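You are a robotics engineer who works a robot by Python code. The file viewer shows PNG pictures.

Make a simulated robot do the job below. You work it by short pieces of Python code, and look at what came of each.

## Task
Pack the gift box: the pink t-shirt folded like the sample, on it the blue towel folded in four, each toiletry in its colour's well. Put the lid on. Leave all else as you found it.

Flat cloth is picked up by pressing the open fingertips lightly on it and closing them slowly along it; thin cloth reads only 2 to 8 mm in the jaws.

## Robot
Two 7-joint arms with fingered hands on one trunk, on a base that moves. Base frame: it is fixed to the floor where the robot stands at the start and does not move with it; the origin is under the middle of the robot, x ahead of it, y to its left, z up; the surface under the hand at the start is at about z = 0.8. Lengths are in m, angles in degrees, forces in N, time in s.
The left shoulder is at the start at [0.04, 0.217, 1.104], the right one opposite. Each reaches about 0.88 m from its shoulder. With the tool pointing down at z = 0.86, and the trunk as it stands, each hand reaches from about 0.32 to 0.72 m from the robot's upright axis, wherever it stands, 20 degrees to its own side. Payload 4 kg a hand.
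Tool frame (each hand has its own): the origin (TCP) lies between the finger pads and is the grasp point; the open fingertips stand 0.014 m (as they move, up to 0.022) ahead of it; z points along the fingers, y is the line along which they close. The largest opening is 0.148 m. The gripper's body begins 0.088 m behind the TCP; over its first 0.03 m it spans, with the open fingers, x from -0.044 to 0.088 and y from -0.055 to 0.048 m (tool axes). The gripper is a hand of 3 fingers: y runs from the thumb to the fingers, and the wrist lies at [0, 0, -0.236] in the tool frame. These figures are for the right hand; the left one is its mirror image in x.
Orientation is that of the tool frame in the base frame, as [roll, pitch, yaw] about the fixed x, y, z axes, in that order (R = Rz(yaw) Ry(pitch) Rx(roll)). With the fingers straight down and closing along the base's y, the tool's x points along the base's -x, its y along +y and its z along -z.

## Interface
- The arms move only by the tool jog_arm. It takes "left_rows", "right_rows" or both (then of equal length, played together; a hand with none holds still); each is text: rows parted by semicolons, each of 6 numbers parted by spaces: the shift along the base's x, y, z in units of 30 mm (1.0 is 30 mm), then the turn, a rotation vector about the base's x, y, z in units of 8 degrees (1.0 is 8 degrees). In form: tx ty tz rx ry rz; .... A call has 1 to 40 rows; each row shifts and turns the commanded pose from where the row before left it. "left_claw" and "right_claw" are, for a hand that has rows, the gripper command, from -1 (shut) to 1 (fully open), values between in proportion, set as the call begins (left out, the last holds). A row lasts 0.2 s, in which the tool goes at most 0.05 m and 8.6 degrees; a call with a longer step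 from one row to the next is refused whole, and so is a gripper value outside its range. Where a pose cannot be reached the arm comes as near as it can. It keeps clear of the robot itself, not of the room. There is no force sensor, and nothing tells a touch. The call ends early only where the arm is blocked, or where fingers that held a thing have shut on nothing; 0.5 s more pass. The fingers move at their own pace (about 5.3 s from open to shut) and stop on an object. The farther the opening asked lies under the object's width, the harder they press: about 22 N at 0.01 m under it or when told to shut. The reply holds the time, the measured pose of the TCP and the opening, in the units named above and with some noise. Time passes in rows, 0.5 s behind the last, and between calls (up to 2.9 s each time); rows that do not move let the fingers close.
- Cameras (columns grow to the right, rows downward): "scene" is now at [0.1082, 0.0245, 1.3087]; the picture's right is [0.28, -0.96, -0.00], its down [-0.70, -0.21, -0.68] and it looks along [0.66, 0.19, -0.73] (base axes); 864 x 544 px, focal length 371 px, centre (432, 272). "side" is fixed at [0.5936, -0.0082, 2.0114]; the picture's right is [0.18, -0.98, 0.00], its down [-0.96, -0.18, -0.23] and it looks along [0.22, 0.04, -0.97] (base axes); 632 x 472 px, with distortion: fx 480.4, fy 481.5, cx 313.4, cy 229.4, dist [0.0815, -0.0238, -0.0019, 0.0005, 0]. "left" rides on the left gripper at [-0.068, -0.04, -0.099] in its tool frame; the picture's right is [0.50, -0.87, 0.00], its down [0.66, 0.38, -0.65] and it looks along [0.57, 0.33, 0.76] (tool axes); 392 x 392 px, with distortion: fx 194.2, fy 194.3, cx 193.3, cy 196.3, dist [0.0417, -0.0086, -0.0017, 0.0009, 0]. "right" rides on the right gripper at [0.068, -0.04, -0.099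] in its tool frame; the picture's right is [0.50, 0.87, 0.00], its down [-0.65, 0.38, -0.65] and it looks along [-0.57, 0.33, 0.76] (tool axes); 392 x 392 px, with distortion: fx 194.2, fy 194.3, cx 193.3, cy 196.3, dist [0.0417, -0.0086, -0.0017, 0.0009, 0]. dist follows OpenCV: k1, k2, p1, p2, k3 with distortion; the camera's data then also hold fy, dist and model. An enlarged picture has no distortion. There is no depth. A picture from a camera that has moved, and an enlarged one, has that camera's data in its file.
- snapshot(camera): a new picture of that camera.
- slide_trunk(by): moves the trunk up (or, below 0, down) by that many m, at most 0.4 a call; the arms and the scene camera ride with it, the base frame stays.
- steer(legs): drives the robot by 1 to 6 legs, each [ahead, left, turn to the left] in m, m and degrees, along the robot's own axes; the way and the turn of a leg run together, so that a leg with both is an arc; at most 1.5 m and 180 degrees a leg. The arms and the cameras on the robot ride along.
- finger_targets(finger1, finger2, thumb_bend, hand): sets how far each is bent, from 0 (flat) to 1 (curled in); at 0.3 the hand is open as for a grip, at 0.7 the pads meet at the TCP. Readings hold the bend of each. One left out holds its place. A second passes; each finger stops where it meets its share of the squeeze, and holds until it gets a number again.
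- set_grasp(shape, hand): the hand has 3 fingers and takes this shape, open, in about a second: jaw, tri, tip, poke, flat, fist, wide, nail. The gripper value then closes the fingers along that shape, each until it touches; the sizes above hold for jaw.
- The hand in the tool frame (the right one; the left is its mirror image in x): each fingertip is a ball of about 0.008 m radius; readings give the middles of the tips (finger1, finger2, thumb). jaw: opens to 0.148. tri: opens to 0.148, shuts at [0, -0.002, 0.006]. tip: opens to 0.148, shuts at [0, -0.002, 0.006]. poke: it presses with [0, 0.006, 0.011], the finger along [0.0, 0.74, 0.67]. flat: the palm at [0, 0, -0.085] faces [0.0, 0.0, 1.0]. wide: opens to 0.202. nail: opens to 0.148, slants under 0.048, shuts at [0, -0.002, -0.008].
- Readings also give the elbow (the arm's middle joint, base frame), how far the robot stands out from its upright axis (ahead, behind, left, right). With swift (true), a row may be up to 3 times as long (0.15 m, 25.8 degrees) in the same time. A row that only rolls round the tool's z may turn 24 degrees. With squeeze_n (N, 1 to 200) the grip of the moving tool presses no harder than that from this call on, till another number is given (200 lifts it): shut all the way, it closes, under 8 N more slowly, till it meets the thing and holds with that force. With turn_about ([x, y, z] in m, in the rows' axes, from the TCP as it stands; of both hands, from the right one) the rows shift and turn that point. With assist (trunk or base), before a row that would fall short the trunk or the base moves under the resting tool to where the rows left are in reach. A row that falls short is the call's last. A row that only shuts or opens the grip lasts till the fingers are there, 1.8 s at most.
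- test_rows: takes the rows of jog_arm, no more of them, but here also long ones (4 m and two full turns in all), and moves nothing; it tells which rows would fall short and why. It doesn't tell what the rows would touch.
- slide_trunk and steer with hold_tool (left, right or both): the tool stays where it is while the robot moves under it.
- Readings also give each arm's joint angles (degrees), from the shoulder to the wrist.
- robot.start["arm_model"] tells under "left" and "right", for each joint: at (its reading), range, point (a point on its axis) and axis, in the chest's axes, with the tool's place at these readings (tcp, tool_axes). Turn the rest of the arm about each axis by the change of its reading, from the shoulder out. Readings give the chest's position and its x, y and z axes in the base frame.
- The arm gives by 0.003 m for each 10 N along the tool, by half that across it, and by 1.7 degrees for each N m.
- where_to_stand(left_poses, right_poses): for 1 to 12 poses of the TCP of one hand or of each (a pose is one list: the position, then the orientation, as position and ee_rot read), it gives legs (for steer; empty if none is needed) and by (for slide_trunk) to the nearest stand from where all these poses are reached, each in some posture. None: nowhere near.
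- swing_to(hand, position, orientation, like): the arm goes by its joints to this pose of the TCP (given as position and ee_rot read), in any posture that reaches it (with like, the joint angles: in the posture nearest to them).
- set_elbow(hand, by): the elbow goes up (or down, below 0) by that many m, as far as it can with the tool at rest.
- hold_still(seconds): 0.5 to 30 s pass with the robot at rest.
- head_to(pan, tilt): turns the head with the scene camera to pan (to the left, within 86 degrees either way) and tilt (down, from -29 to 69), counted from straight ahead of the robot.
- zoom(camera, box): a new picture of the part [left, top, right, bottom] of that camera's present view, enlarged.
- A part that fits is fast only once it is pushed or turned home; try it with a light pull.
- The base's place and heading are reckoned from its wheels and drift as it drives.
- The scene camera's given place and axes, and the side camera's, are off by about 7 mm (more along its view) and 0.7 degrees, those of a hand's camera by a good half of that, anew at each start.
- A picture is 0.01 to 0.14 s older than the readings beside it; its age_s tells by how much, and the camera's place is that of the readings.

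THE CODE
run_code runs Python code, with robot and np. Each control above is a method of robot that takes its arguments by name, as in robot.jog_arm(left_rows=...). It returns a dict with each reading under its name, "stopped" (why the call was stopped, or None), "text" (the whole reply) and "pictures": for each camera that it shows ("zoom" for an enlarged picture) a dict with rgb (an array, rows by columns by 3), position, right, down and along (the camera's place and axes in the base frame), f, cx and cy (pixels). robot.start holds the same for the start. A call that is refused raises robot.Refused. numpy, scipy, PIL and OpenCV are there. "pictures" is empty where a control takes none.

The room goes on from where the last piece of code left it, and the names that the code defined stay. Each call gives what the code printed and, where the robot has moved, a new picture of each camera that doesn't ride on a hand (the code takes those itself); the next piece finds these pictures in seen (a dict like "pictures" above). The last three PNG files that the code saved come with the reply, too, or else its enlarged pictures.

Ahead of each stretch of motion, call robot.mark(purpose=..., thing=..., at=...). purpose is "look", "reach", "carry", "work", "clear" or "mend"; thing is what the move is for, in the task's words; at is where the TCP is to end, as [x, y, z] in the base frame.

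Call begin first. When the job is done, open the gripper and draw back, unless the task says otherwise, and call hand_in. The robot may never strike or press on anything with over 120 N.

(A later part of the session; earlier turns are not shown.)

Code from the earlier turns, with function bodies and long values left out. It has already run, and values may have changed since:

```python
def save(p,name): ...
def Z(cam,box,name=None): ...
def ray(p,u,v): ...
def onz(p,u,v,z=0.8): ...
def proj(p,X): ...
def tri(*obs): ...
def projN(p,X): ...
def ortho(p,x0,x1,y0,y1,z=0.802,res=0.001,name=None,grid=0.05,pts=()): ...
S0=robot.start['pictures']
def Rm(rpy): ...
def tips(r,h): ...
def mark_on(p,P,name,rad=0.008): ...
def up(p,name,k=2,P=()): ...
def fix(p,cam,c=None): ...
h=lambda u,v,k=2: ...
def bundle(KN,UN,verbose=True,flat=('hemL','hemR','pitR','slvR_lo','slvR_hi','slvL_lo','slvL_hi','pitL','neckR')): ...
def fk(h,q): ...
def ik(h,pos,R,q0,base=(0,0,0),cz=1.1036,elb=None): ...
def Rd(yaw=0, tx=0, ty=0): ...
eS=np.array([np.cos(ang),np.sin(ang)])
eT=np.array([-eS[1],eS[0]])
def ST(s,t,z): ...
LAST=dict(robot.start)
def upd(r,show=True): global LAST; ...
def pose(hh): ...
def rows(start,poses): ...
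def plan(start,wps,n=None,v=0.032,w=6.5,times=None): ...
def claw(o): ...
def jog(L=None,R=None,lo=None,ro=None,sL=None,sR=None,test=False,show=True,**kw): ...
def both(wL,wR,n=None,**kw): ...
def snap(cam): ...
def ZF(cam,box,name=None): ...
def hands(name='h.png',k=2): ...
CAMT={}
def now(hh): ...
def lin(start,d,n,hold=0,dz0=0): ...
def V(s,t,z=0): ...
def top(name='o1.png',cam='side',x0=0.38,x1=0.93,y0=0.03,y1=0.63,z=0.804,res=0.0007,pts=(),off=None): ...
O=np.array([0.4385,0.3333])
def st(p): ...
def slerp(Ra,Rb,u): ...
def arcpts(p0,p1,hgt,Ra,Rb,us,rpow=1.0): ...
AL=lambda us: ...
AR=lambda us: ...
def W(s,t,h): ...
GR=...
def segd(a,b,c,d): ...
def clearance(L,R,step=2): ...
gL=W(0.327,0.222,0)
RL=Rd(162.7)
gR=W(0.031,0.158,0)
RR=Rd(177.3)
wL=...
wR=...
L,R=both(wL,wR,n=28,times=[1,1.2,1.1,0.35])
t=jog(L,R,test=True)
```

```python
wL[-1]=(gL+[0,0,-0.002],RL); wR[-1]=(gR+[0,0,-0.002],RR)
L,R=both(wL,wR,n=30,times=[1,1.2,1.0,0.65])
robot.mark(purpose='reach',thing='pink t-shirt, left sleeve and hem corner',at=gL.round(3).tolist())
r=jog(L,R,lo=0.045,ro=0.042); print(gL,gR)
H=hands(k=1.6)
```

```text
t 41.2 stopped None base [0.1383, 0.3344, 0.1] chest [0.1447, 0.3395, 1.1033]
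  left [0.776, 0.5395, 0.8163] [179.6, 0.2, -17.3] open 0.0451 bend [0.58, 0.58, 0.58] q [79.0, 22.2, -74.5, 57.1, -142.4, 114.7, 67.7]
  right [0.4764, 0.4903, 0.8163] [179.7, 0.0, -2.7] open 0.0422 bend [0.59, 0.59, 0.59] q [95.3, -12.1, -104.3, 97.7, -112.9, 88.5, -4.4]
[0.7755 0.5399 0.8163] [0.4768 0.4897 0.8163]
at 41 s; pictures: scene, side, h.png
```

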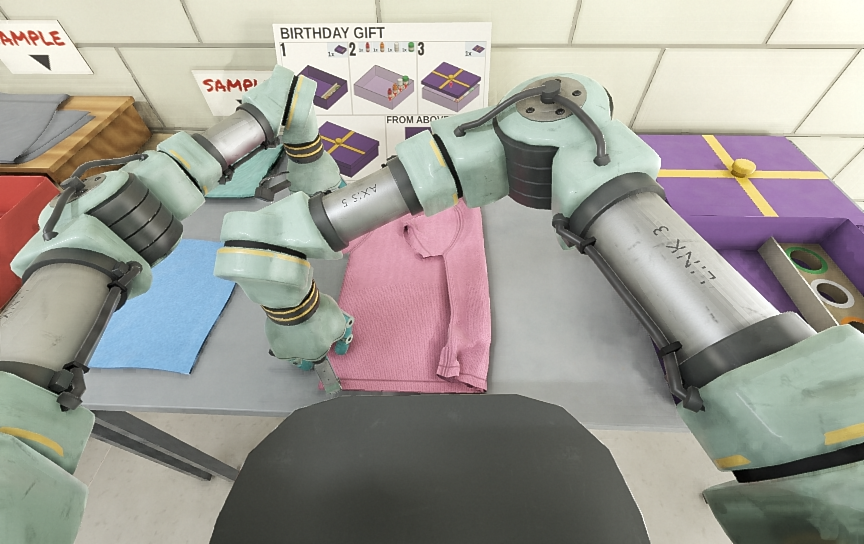

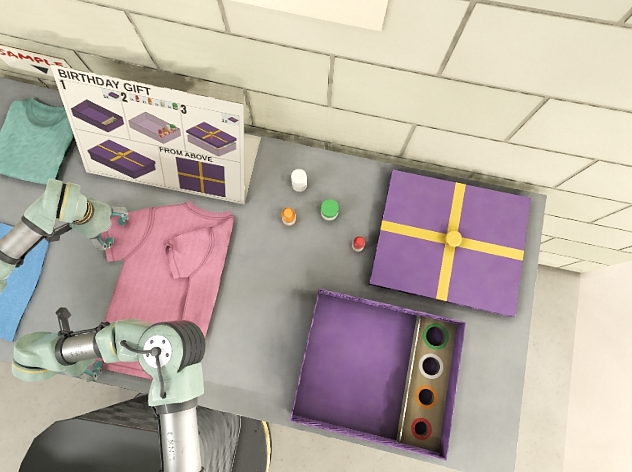

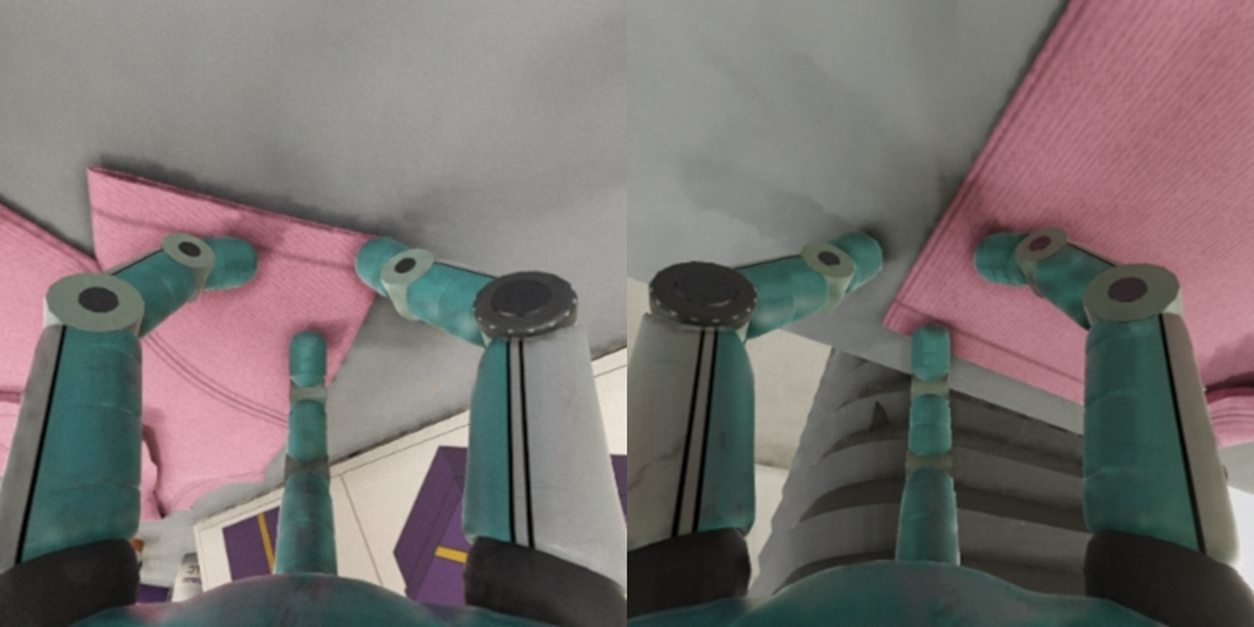

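```python
r=jog(lin(pose('left'),V(-0.003,-0.010),5,5,-0.001),lin(pose('right'),V(0.011,-0.008),5,5,-0.001),lo=0,ro=0)
print(r['left_fingertips'],r['right_fingertips']); print(st(r['left_position']),st(r['right_position']))
H=hands(k=1.6); top(pts=GR());
```

```text
t 43.8 stopped None base [0.1383, 0.3344, 0.1] chest [0.1445, 0.3395, 1.1032]
  left [0.7731, 0.5304, 0.8167] [179.7, 0.1, -17.2] open 0.0 bend [0.68, 0.68, 0.7] q [78.9, 21.8, -74.6, 58.3, -142.7, 115.0, 69.3]
  right [0.4873, 0.4824, 0.8163] [179.9, -0.1, -2.7] open 0.0 bend [0.68, 0.71, 0.7] q [95.4, -10.6, -104.7, 97.7, -112.7, 88.0, -5.8]
[[-0.0101, 0.0081, 0.0055], [0.0104, 0.0067, 0.0056], [-0.0005, -0.0051, 0.0058]] [[0.0105, 0.0075, 0.0064], [-0.0064, 0.005, 0.0046], [-0.0001, -0.002, 0.0064]]
(np.float64(0.32509224435666056), np.float64(0.212416107343933)) (np.float64(0.04182782466489876), np.float64(0.15120411067098172))
at 44 s; pictures: scene, side, h.png, o1.png
```

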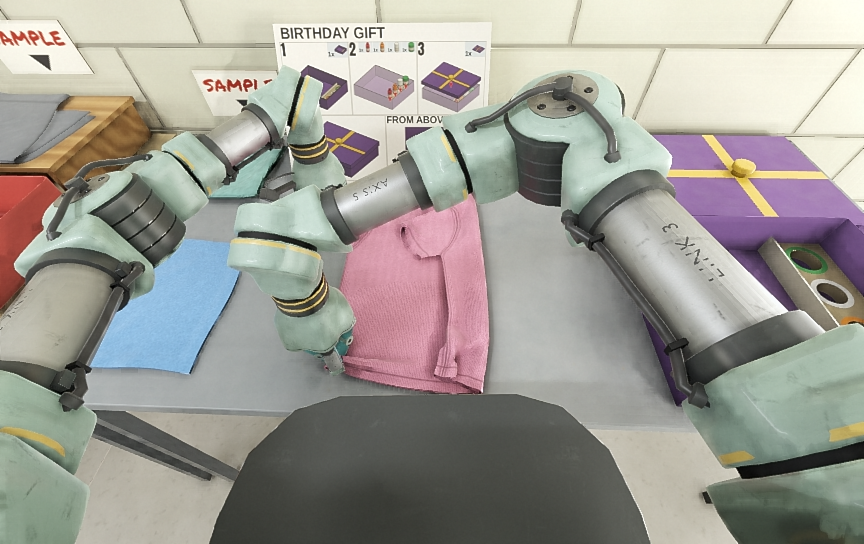

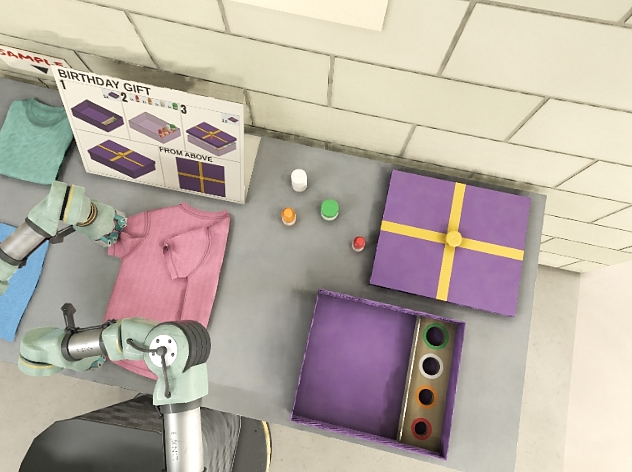

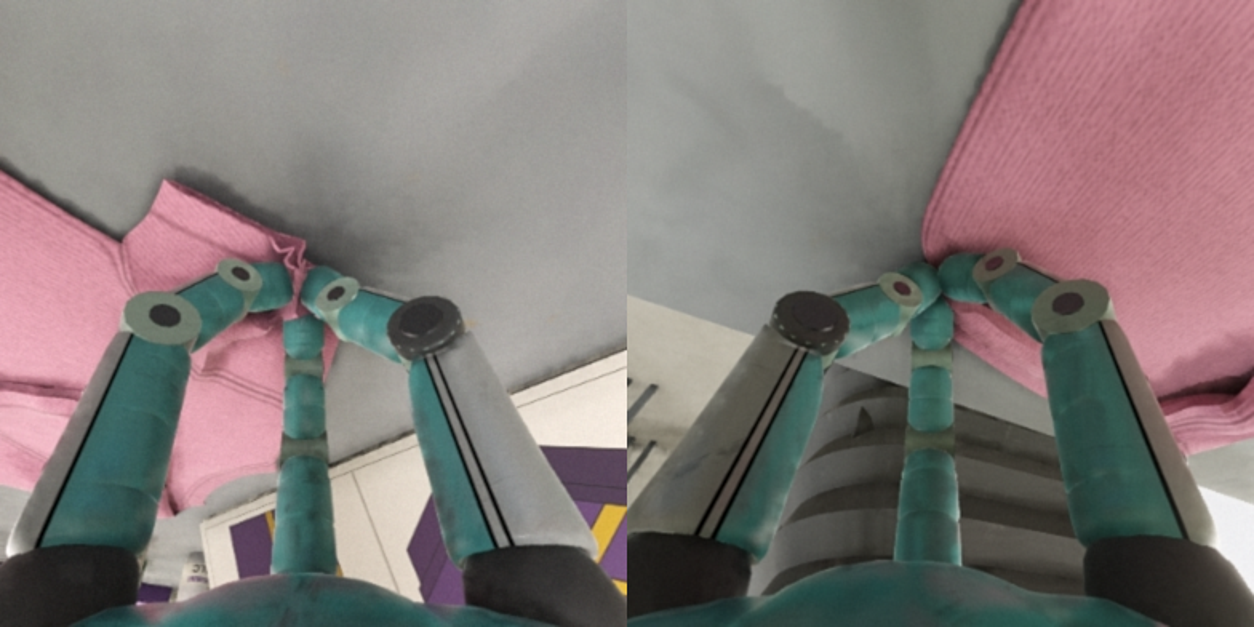

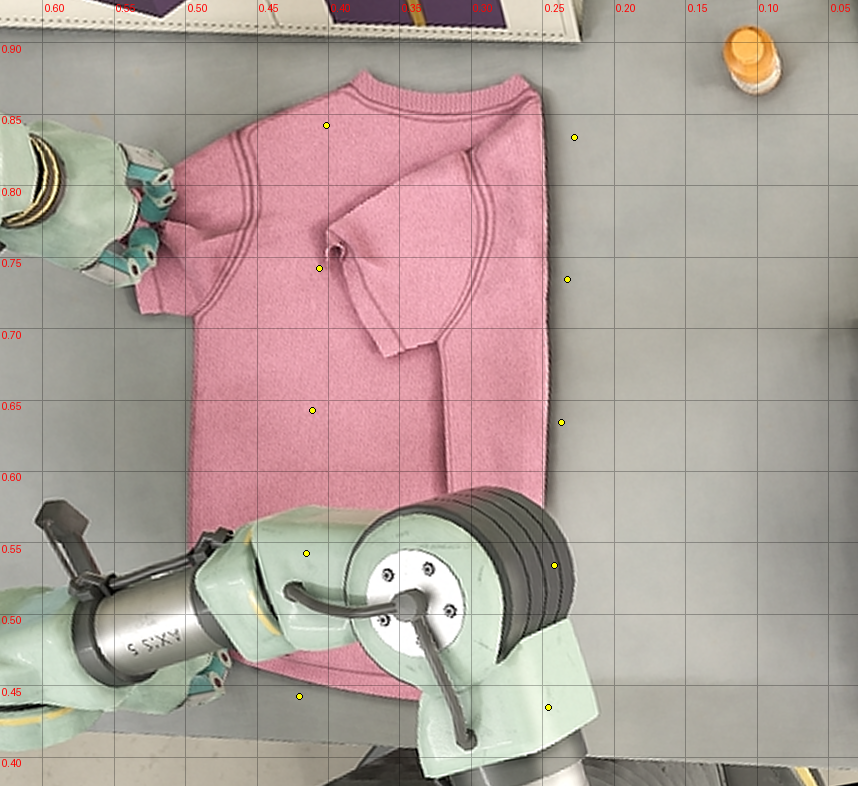

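```python
a=ZF('right',[140,130,260,250]); up(a,'z1.png',2); a=ZF('scene',[300,320,420,400],'z2.png')
```

```text
at 44 s; pictures: z1.png, z2.png
```

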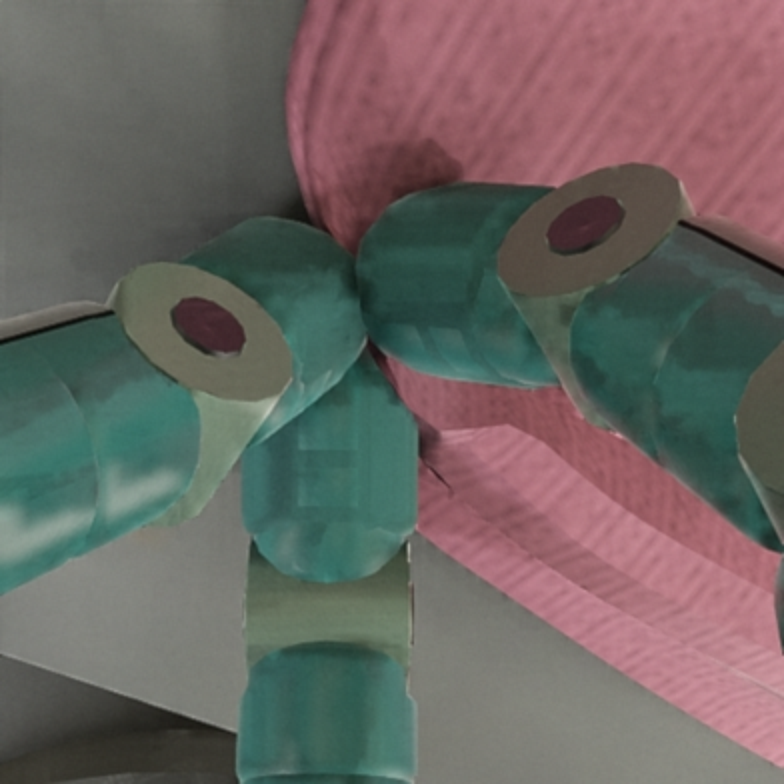

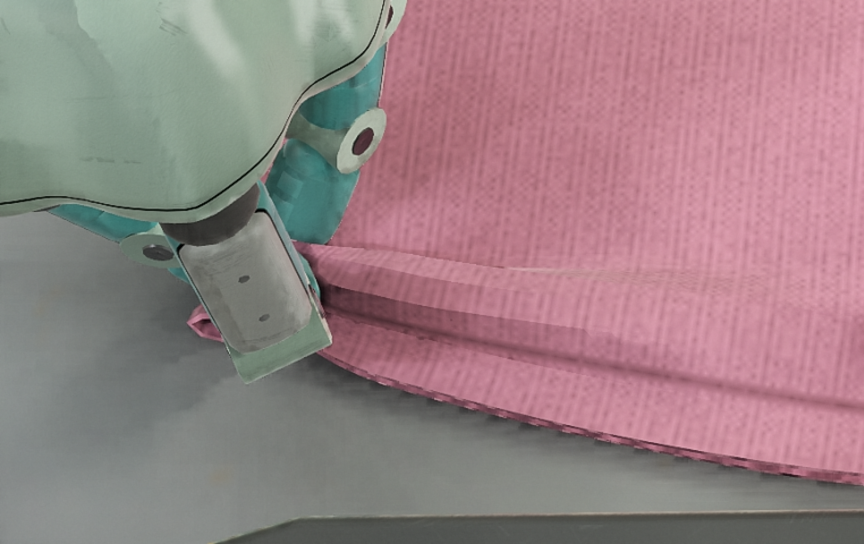

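```python
def frame(o,deg):
    global O,eS,eT,ANG
    O=np.array(o,float); ANG=deg; a=np.radians(deg); eS=np.array([np.cos(a),np.sin(a)]); eT=np.array([-eS[1],eS[0]])
frame((0.4385,0.3375),-2.1); print(st(pose('left')[0]),st(pose('right')[0]))
def pressed(hh,d): p,R_=pose(hh); return p-[0,0,d],R_
sL=pressed('left',0.003); sR=pressed('right',0.003)
wL=[(W(0.327,0.17,0.04),Rd(168,3,4)),(W(0.327,0.115,0.078),Rd(174,7,10))]
wR=[(W(0.042,0.135,0.018),Rd(177.3,0,10)),(W(0.040,0.108,0.028),Rd(177.3,0,26))]
L=plan(sL,wL,n=9,times=[1,1]); R=plan(sR,wR,n=9,times=[1,1])
robot.mark(purpose='work',thing='pink t-shirt, fold left side in',at=W(0.327,0.025,0.015).round(3).tolist())
r=jog(L,R,sL=sL,sR=sR); print(r['left_fingertips'],r['right_fingertips'])
GR=lambda:[ST(s,t,0) for s in (0,0.1,0.2,0.3,0.4) for t in (-0.077,0.095)]
H=hands(k=1.6); top(pts=GR()); a=ZF('scene',[300,170,510,410],'z1.png')
```

```text
(np.float64(0.3273067091488437), np.float64(0.20503143209311647)) (np.float64(0.04345755222481843), np.float64(0.1465908972434072))
t 47.0 stopped None base [0.1383, 0.3344, -0.0] chest [0.1456, 0.3386, 1.1053]
  left [0.769, 0.4402, 0.894] [-169.2, -5.9, -6.6] open 0.0 bend [0.68, 0.68, 0.7] q [90.5, 12.0, -86.3, 64.9, -144.2, 120.1, 94.7]
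  right [0.4826, 0.4438, 0.8447] [-154.0, 1.1, -2.4] open 0.0 bend [0.68, 0.71, 0.7] q [87.6, 12.8, -97.0, 122.2, -126.0, 71.4, 5.7]
[[-0.0085, 0.0079, 0.0059], [0.0109, 0.0086, 0.0061], [-0.0005, -0.0051, 0.0058]] [[0.0105, 0.0075, 0.0064], [-0.0064, 0.005, 0.0046], [-0.0001, -0.002, 0.0064]]
at 47 s; pictures: scene, side, h.png, o1.png, z1.png
```

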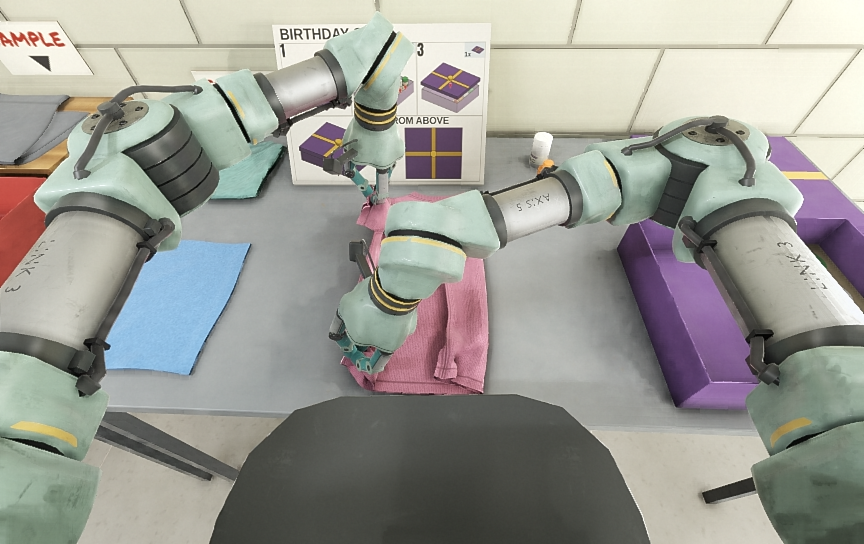

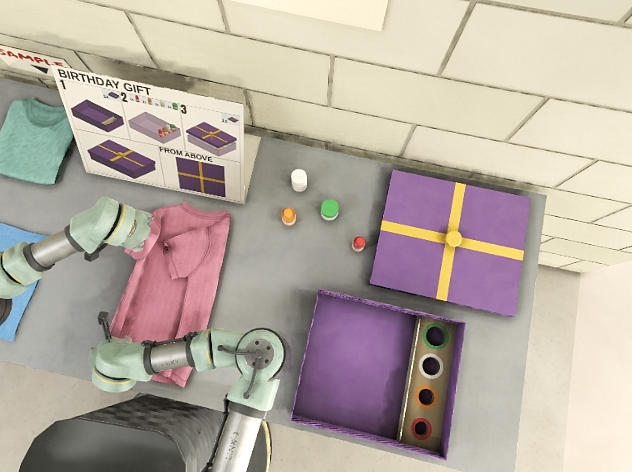

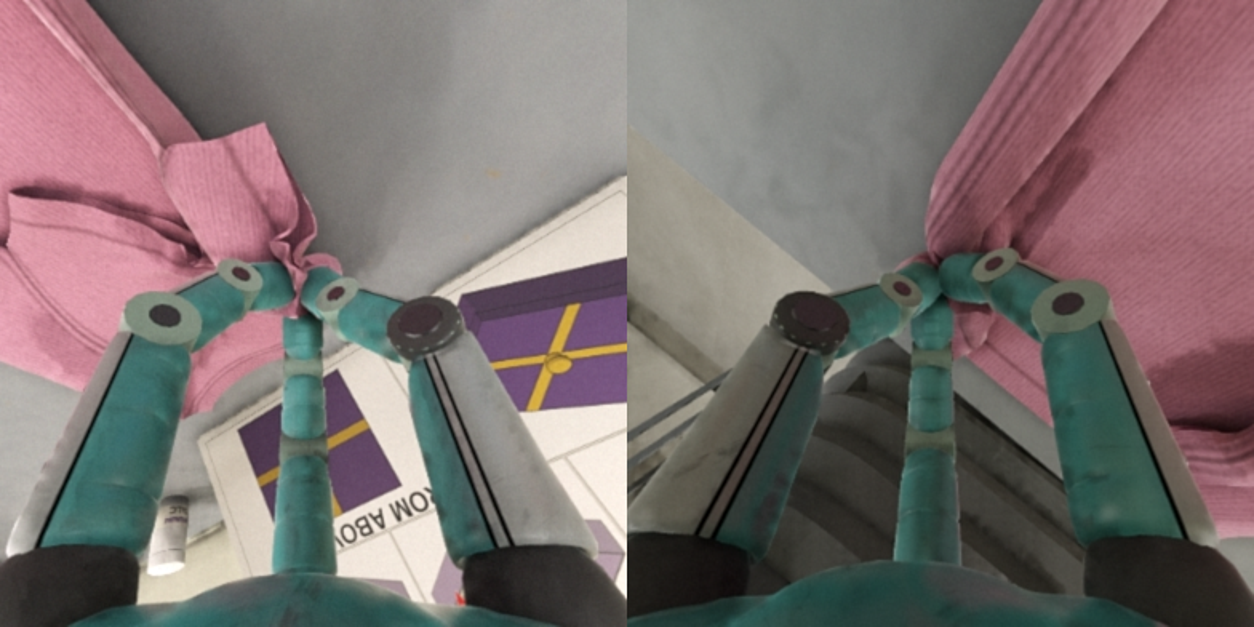

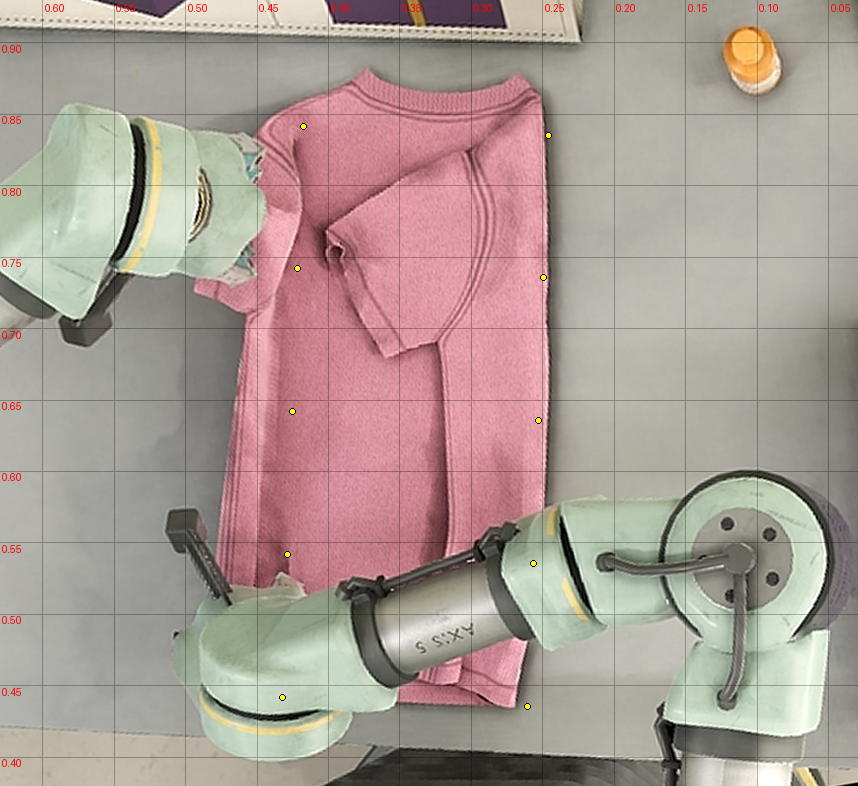

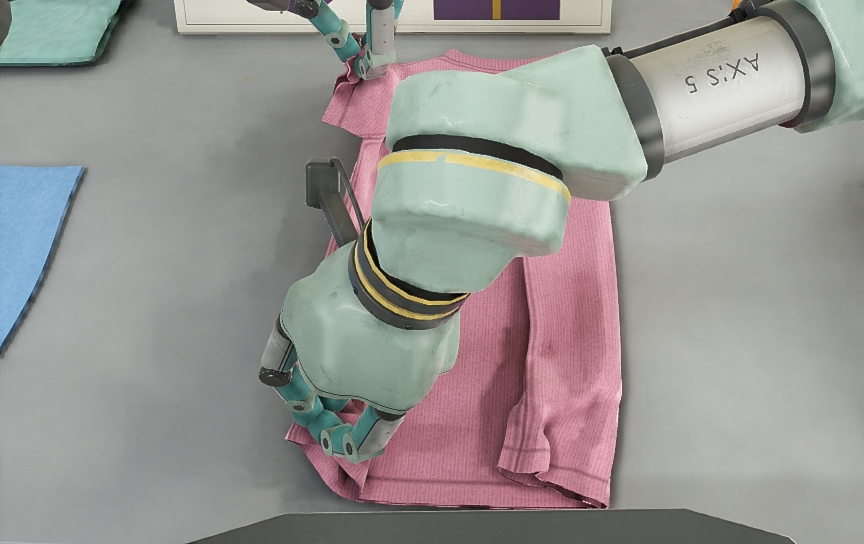

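```python
wL=[(W(0.327,0.085,0.074),Rd(176,9,14)),(W(0.327,0.018,0.02),Rd(178,12,24))]
wR=[(W(0.038,0.092,0.028),Rd(177.3,0,36)),(W(0.037,0.07,0.017),Rd(177.3,0,46))]
L,R=both(wL,wR,n=10,times=[0.45,1])
t=jog(L,R,test=True)
if 'every row' in t['text']:
    r=jog(L,R); H=hands(k=1.6); top(pts=GR()); a=ZF('scene',[300,170,510,410],'z1.png')
```

```text
every row is in reach
left fingertips at the last pose, as now bent (base frame): [[0.758, 0.339, 0.826], [0.777, 0.338, 0.83], [0.767, 0.351, 0.833]]
right fingertips at the last pose, as now bent (base frame): [[0.488, 0.405, 0.824], [0.472, 0.407, 0.827], [0.478, 0.413, 0.831]]
t 50.1 stopped None base [0.1383, 0.3344, 0.1] chest [0.1454, 0.3371, 1.103]
  left [0.7654, 0.3432, 0.8362] [-155.3, -10.6, -4.3] open 0.0 bend [0.68, 0.68, 0.7] q [89.2, -10.8, -102.8, 45.3, -143.0, 114.9, 106.6]
  right [0.4783, 0.4061, 0.8333] [-133.8, 2.1, -1.9] open 0.0 bend [0.68, 0.71, 0.7] q [73.1, 31.2, -93.3, 130.7, -133.0, 52.5, 2.9]
at 50 s; pictures: scene, side, h.png, o1.png, z1.png
```

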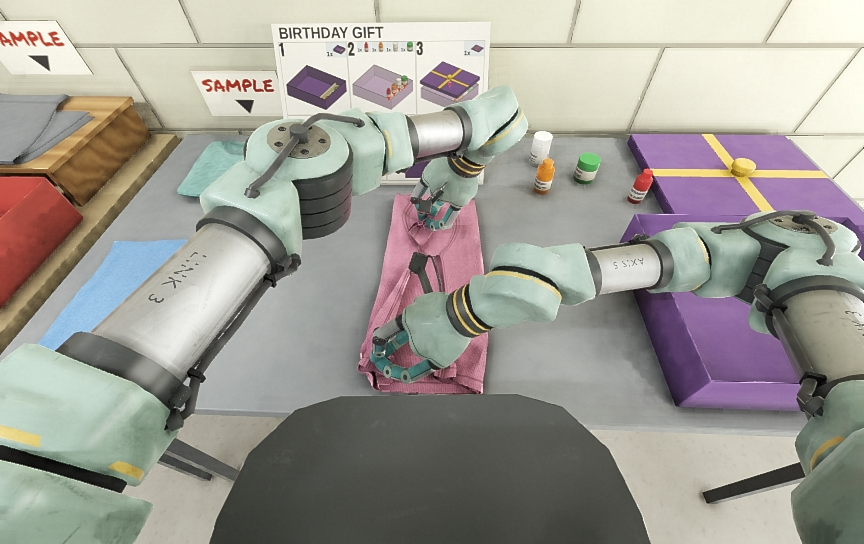

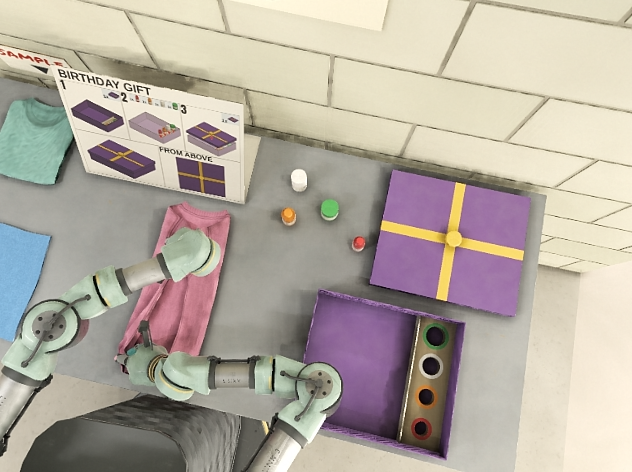

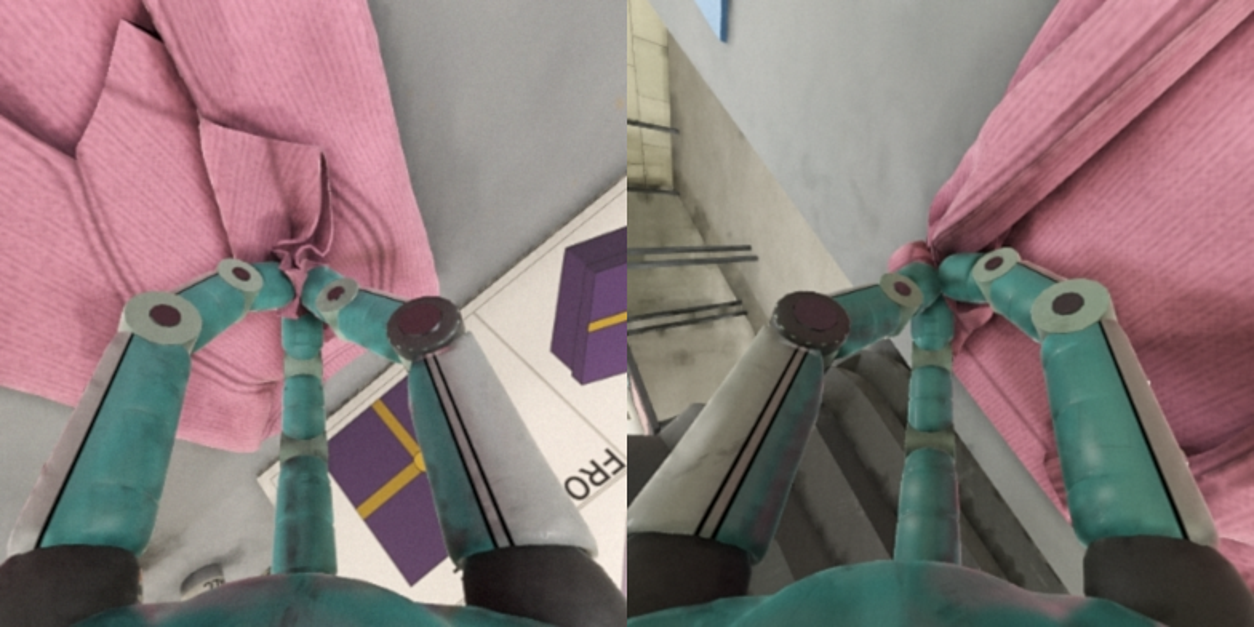

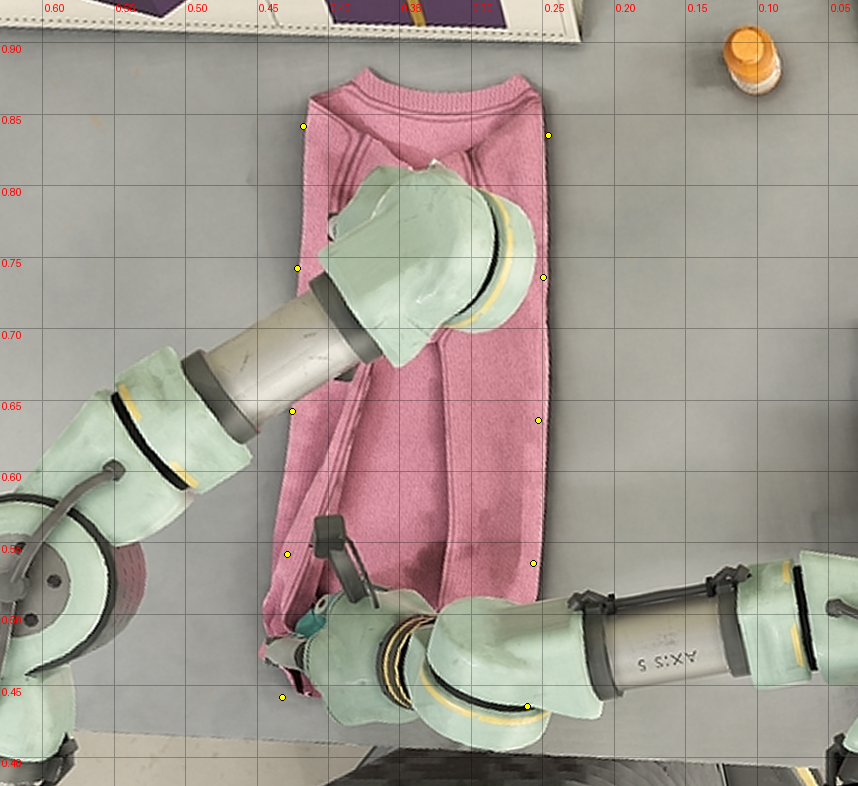

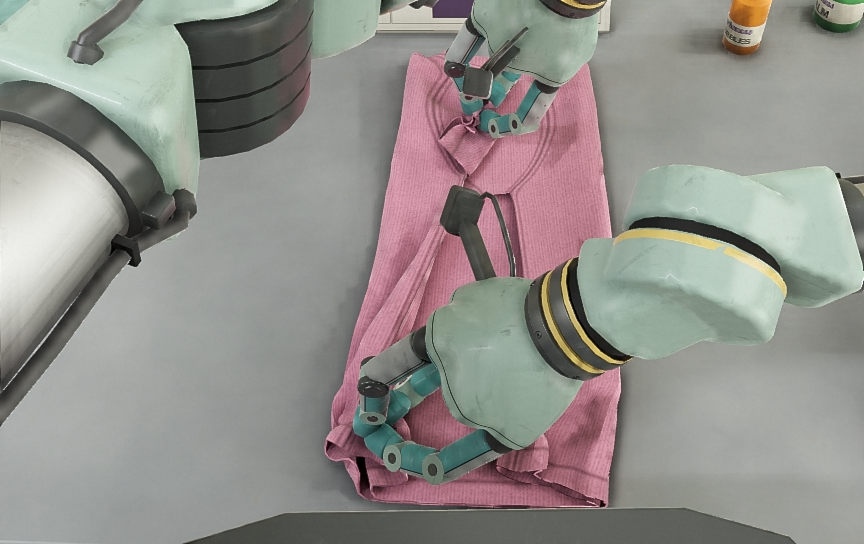

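```python
r=jog(R=lin(pose('right'),V(-0.002,-0.013,0.0),3),show=False)
robot.mark(purpose='clear',thing='pink t-shirt',at=(pose('left')[0]+V(0,-0.008,0.006)).round(3).tolist())
r=jog(lin(pose('left'),V(0,-0.008,0.006),7),lin(pose('right'),V(0,-0.008,0.004),7),lo=0.045,ro=0.045)
H=hands(k=1.6); top(pts=GR()); a=ZF('scene',[300,170,510,410],'z1.png')
```

```text
t 53.1 stopped None base [0.1383, 0.3344, 0.1] chest [0.1453, 0.3368, 1.103]
  left [0.7656, 0.3355, 0.8425] [-155.3, -10.6, -4.3] open 0.0459 bend [0.58, 0.58, 0.57] q [89.7, -12.3, -102.9, 43.1, -142.6, 115.3, 105.5]
  right [0.4755, 0.3854, 0.8379] [-133.7, 2.1, -1.8] open 0.0448 bend [0.58, 0.58, 0.58] q [73.5, 34.9, -93.2, 132.9, -130.9, 51.8, 1.0]
at 53 s; pictures: scene, side, h.png, o1.png, z1.png
```

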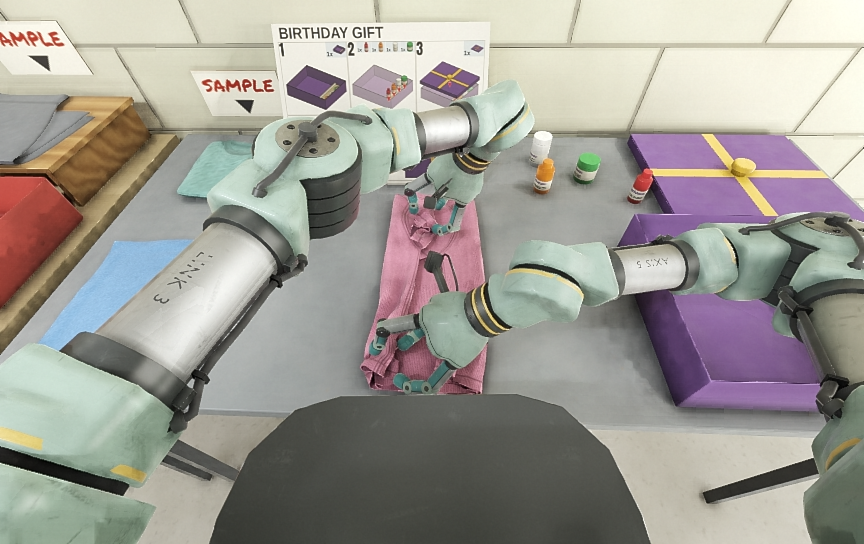

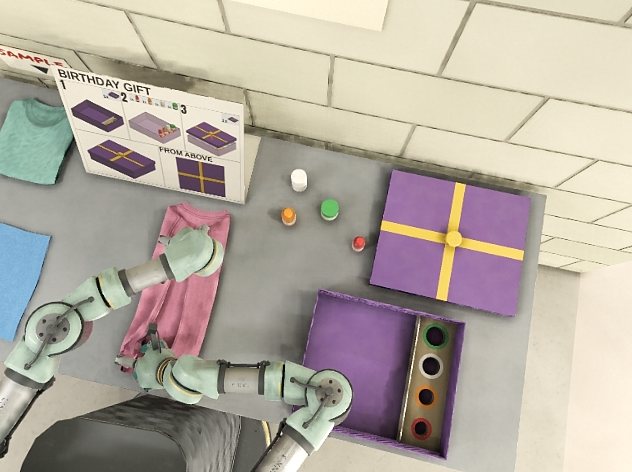

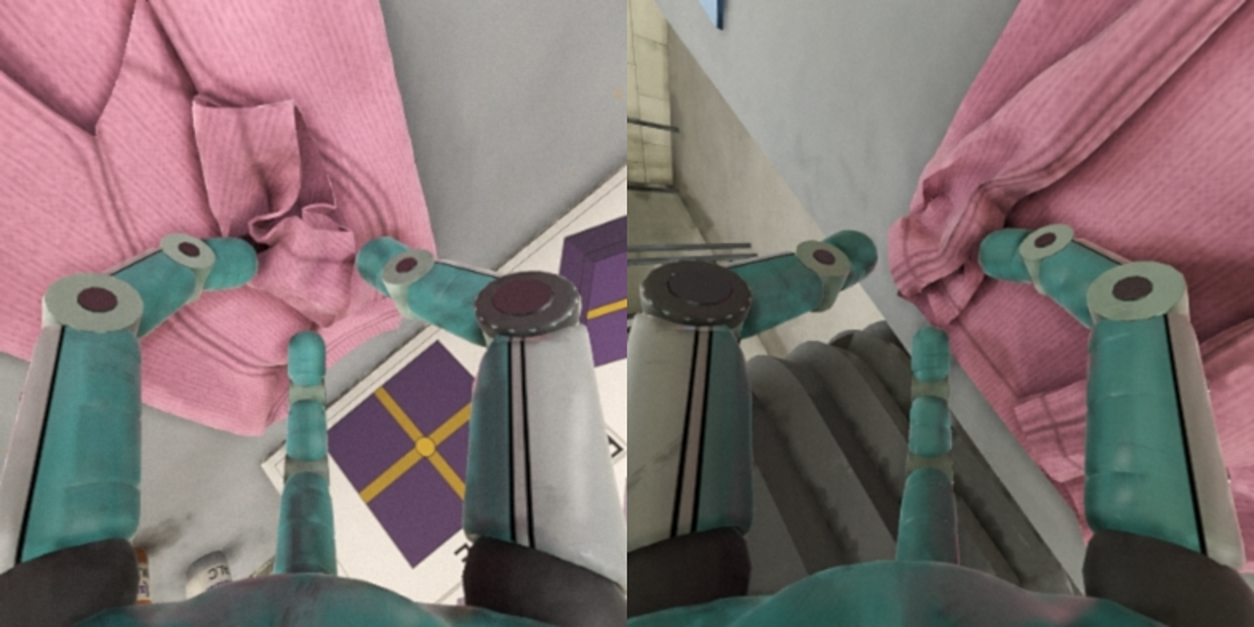

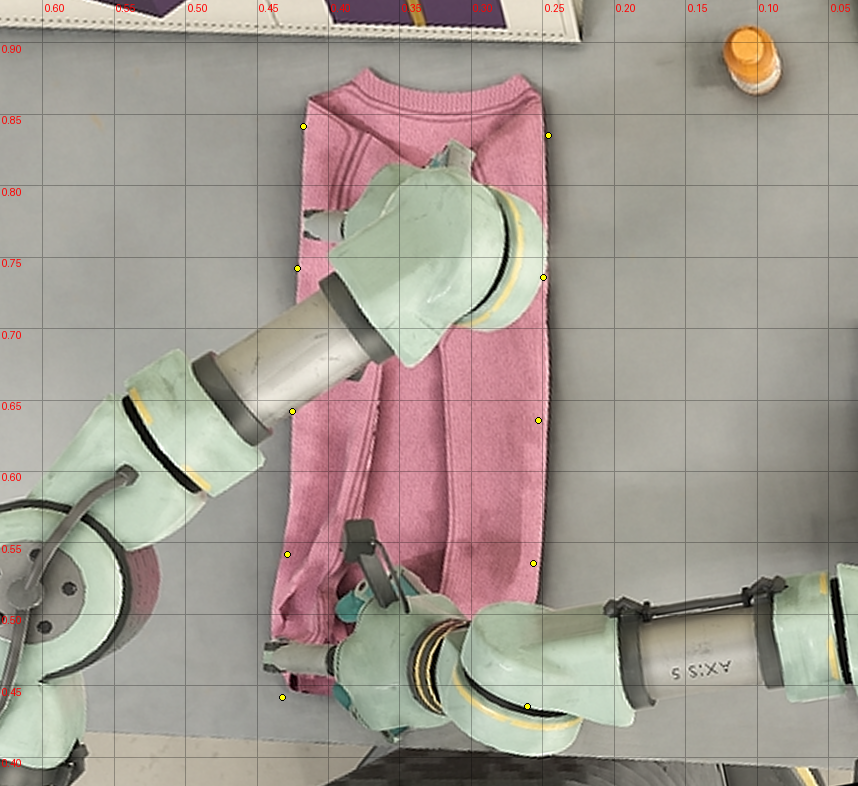

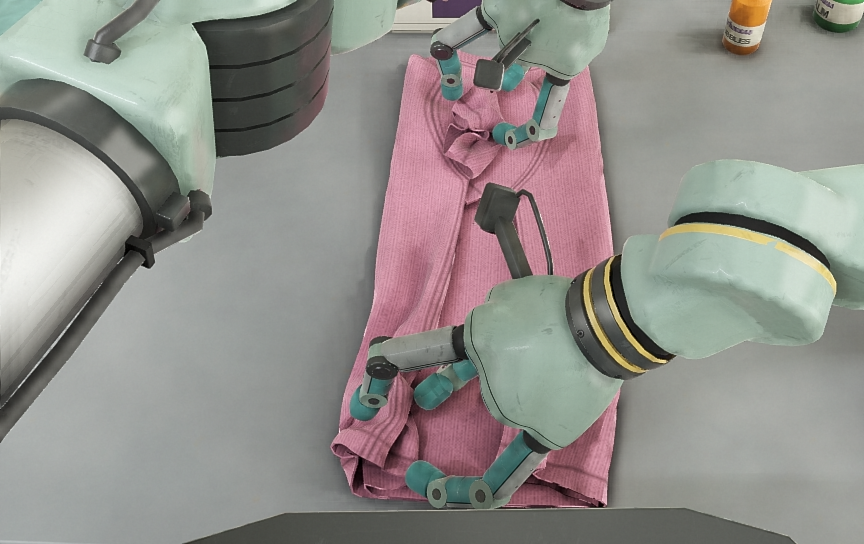

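```python
robot.mark(purpose='work',thing='pink t-shirt, stroke the folded edge flat',at=W(0.31,-0.07,0.05).round(3).tolist())
wR=[(W(0.03,0.072,0.036),Rd(177.3,0,16)),(W(0.027,0.088,0.024),Rd(177.3,0,-14)),(W(0.027,0.045,0.023),Rd(177.3,0,-18)),(W(0.027,0.0,0.021),Rd(177.3,0,-18)),(W(0.04,-0.025,0.055),Rd(177.3,0,-8))]
wL=[(W(0.322,0.028,0.04),Rd(178,8,4)),(W(0.318,0.036,0.03),Rd(178,6,-14)),(W(0.318,-0.02,0.027),Rd(178,8,-14)),(W(0.318,-0.075,0.023),Rd(178,10,-14)),(W(0.32,-0.08,0.06),Rd(178,12,-10))]
L,R=both(wL,wR,n=22,times=[1.1,1.1,0.9,0.9,0.7]); clearance(L,R)
t=jog(L,R,test=True)
def camat(hh,p,rpy):
    R_=Rm(rpy); A=R_@CAMT[hh][1]; q=dict(S0[hh]); q.update(position=np.array(p)+R_@CAMT[hh][0],right=A[:,0],down=A[:,1],along=A[:,2]); return fix(q,hh)
print('bellows knob',tri((camat('left',[0.466,0.184,0.8433],[179.8,0,177.3]),370/1.6,380/1.6),(camat('right',[0.4764,0.4903,0.8163],[179.7,0,-2.7]),(882-627)/1.6,413/1.6)))
print('chest edge',tri((fix(seen['side'],'side'),150,427),(fix(seen['scene'],'scene'),432,394)))
```

```text
clear [0.085, 0.087, 0.083, 0.067, 0.029, -0.001, -0.003, -0.004, -0.003, 0.023, 0.037, 0.038] [  84.   -2.  -79.   59. -136.   99.  118.] [ 105.   10. -106.  122. -110.   94.   -7.]
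every row is in reach
left fingertips at the last pose, as now bent (base frame): [[0.73, 0.231, 0.868], [0.781, 0.23, 0.879], [0.758, 0.276, 0.866]]
right fingertips at the last pose, as now bent (base frame): [[0.504, 0.295, 0.868], [0.451, 0.296, 0.867], [0.479, 0.341, 0.861]]
bellows knob (array([-0.0406,  0.3412,  0.5198]), [0.0233, 0.0233])
chest edge (array([0.3734, 0.3128, 0.9335]), [0.0239, 0.0239])
at 53 s; pictures: scene, side
```

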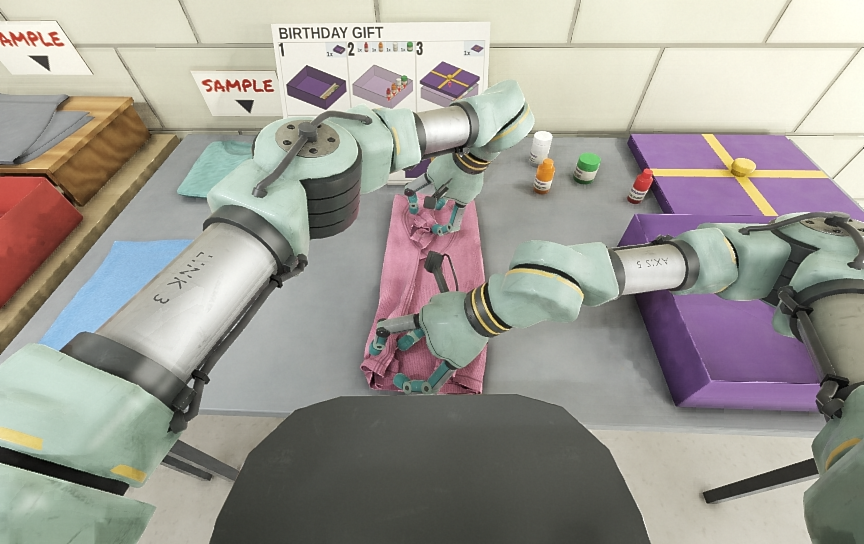

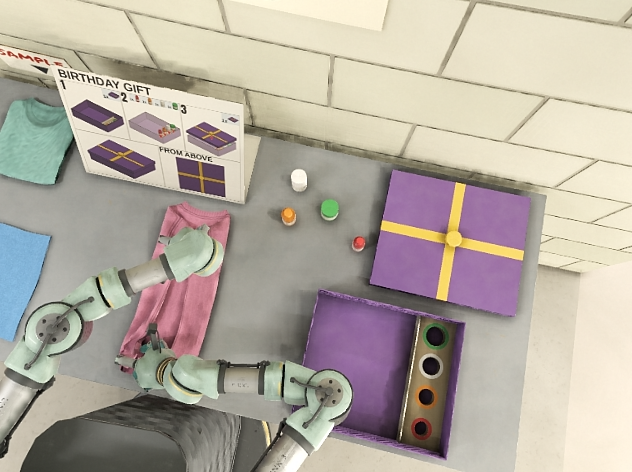

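```python
wR=[(W(0.03,0.072,0.034),Rd(177.3,0,18)),(W(0.027,0.086,0.018),Rd(177.3,0,-3)),(W(0.027,0.045,0.019),Rd(177.3,0,-10)),(W(0.027,0.002,0.021),Rd(177.3,0,-18)),(W(0.05,-0.04,0.065),Rd(177.3,0,0)),(W(0.09,-0.10,0.08),Rd(177.3,0,4))]
wL=[(W(0.322,0.028,0.04),Rd(178,10,6)),(W(0.319,0.037,0.036),Rd(178,10,-8)),(W(0.318,0.036,0.03),Rd(178,8,-14)),(W(0.318,-0.01,0.028),Rd(178,8,-14)),(W(0.318,-0.072,0.024),Rd(178,10,-14)),(W(0.32,-0.075,0.062),Rd(178,12,-10))]
L,R=both(wL,wR,n=24,times=[1.1,1.0,0.8,0.8,0.9,0.7]); clearance(L,R)
t=jog(L,R,test=True)
if 'every row' in t['text']:
    r=jog(L,R); H=hands(k=1.6); top(pts=GR()); a=ZF('scene',[300,170,510,410],'z1.png')
```

```text
clear [0.085, 0.087, 0.083, 0.072, 0.054, 0.043, 0.063, 0.053, 0.063, 0.063, 0.064, 0.056, 0.054] [  84.   -1.  -79.   60. -136.   99.  118.] [ 106.   33. -105.  125. -107.   87.  -23.]
every row is in reach
left fingertips at the last pose, as now bent (base frame): [[0.73, 0.236, 0.869], [0.781, 0.235, 0.881], [0.758, 0.281, 0.868]]
right fingertips at the last pose, as now bent (base frame): [[0.551, 0.219, 0.889], [0.498, 0.22, 0.889], [0.526, 0.266, 0.892]]
t 58.4 stopped None base [0.1383, 0.3344, 0.1] chest [0.1455, 0.3369, 1.103]
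  left [0.7554, 0.251, 0.8782] [170.5, -12.4, -1.1] open 0.0459 bend [0.58, 0.58, 0.57] q [85.5, -0.7, -79.8, 62.1, -135.4, 99.0, 119.3]
  right [0.5242, 0.2345, 0.896] [-176.2, 0.2, -2.6] open 0.0444 bend [0.58, 0.58, 0.58] q [106.7, 33.0, -104.5, 126.0, -107.6, 87.9, -22.7]
at 58 s; pictures: scene, side, h.png, o1.png, z1.png
```

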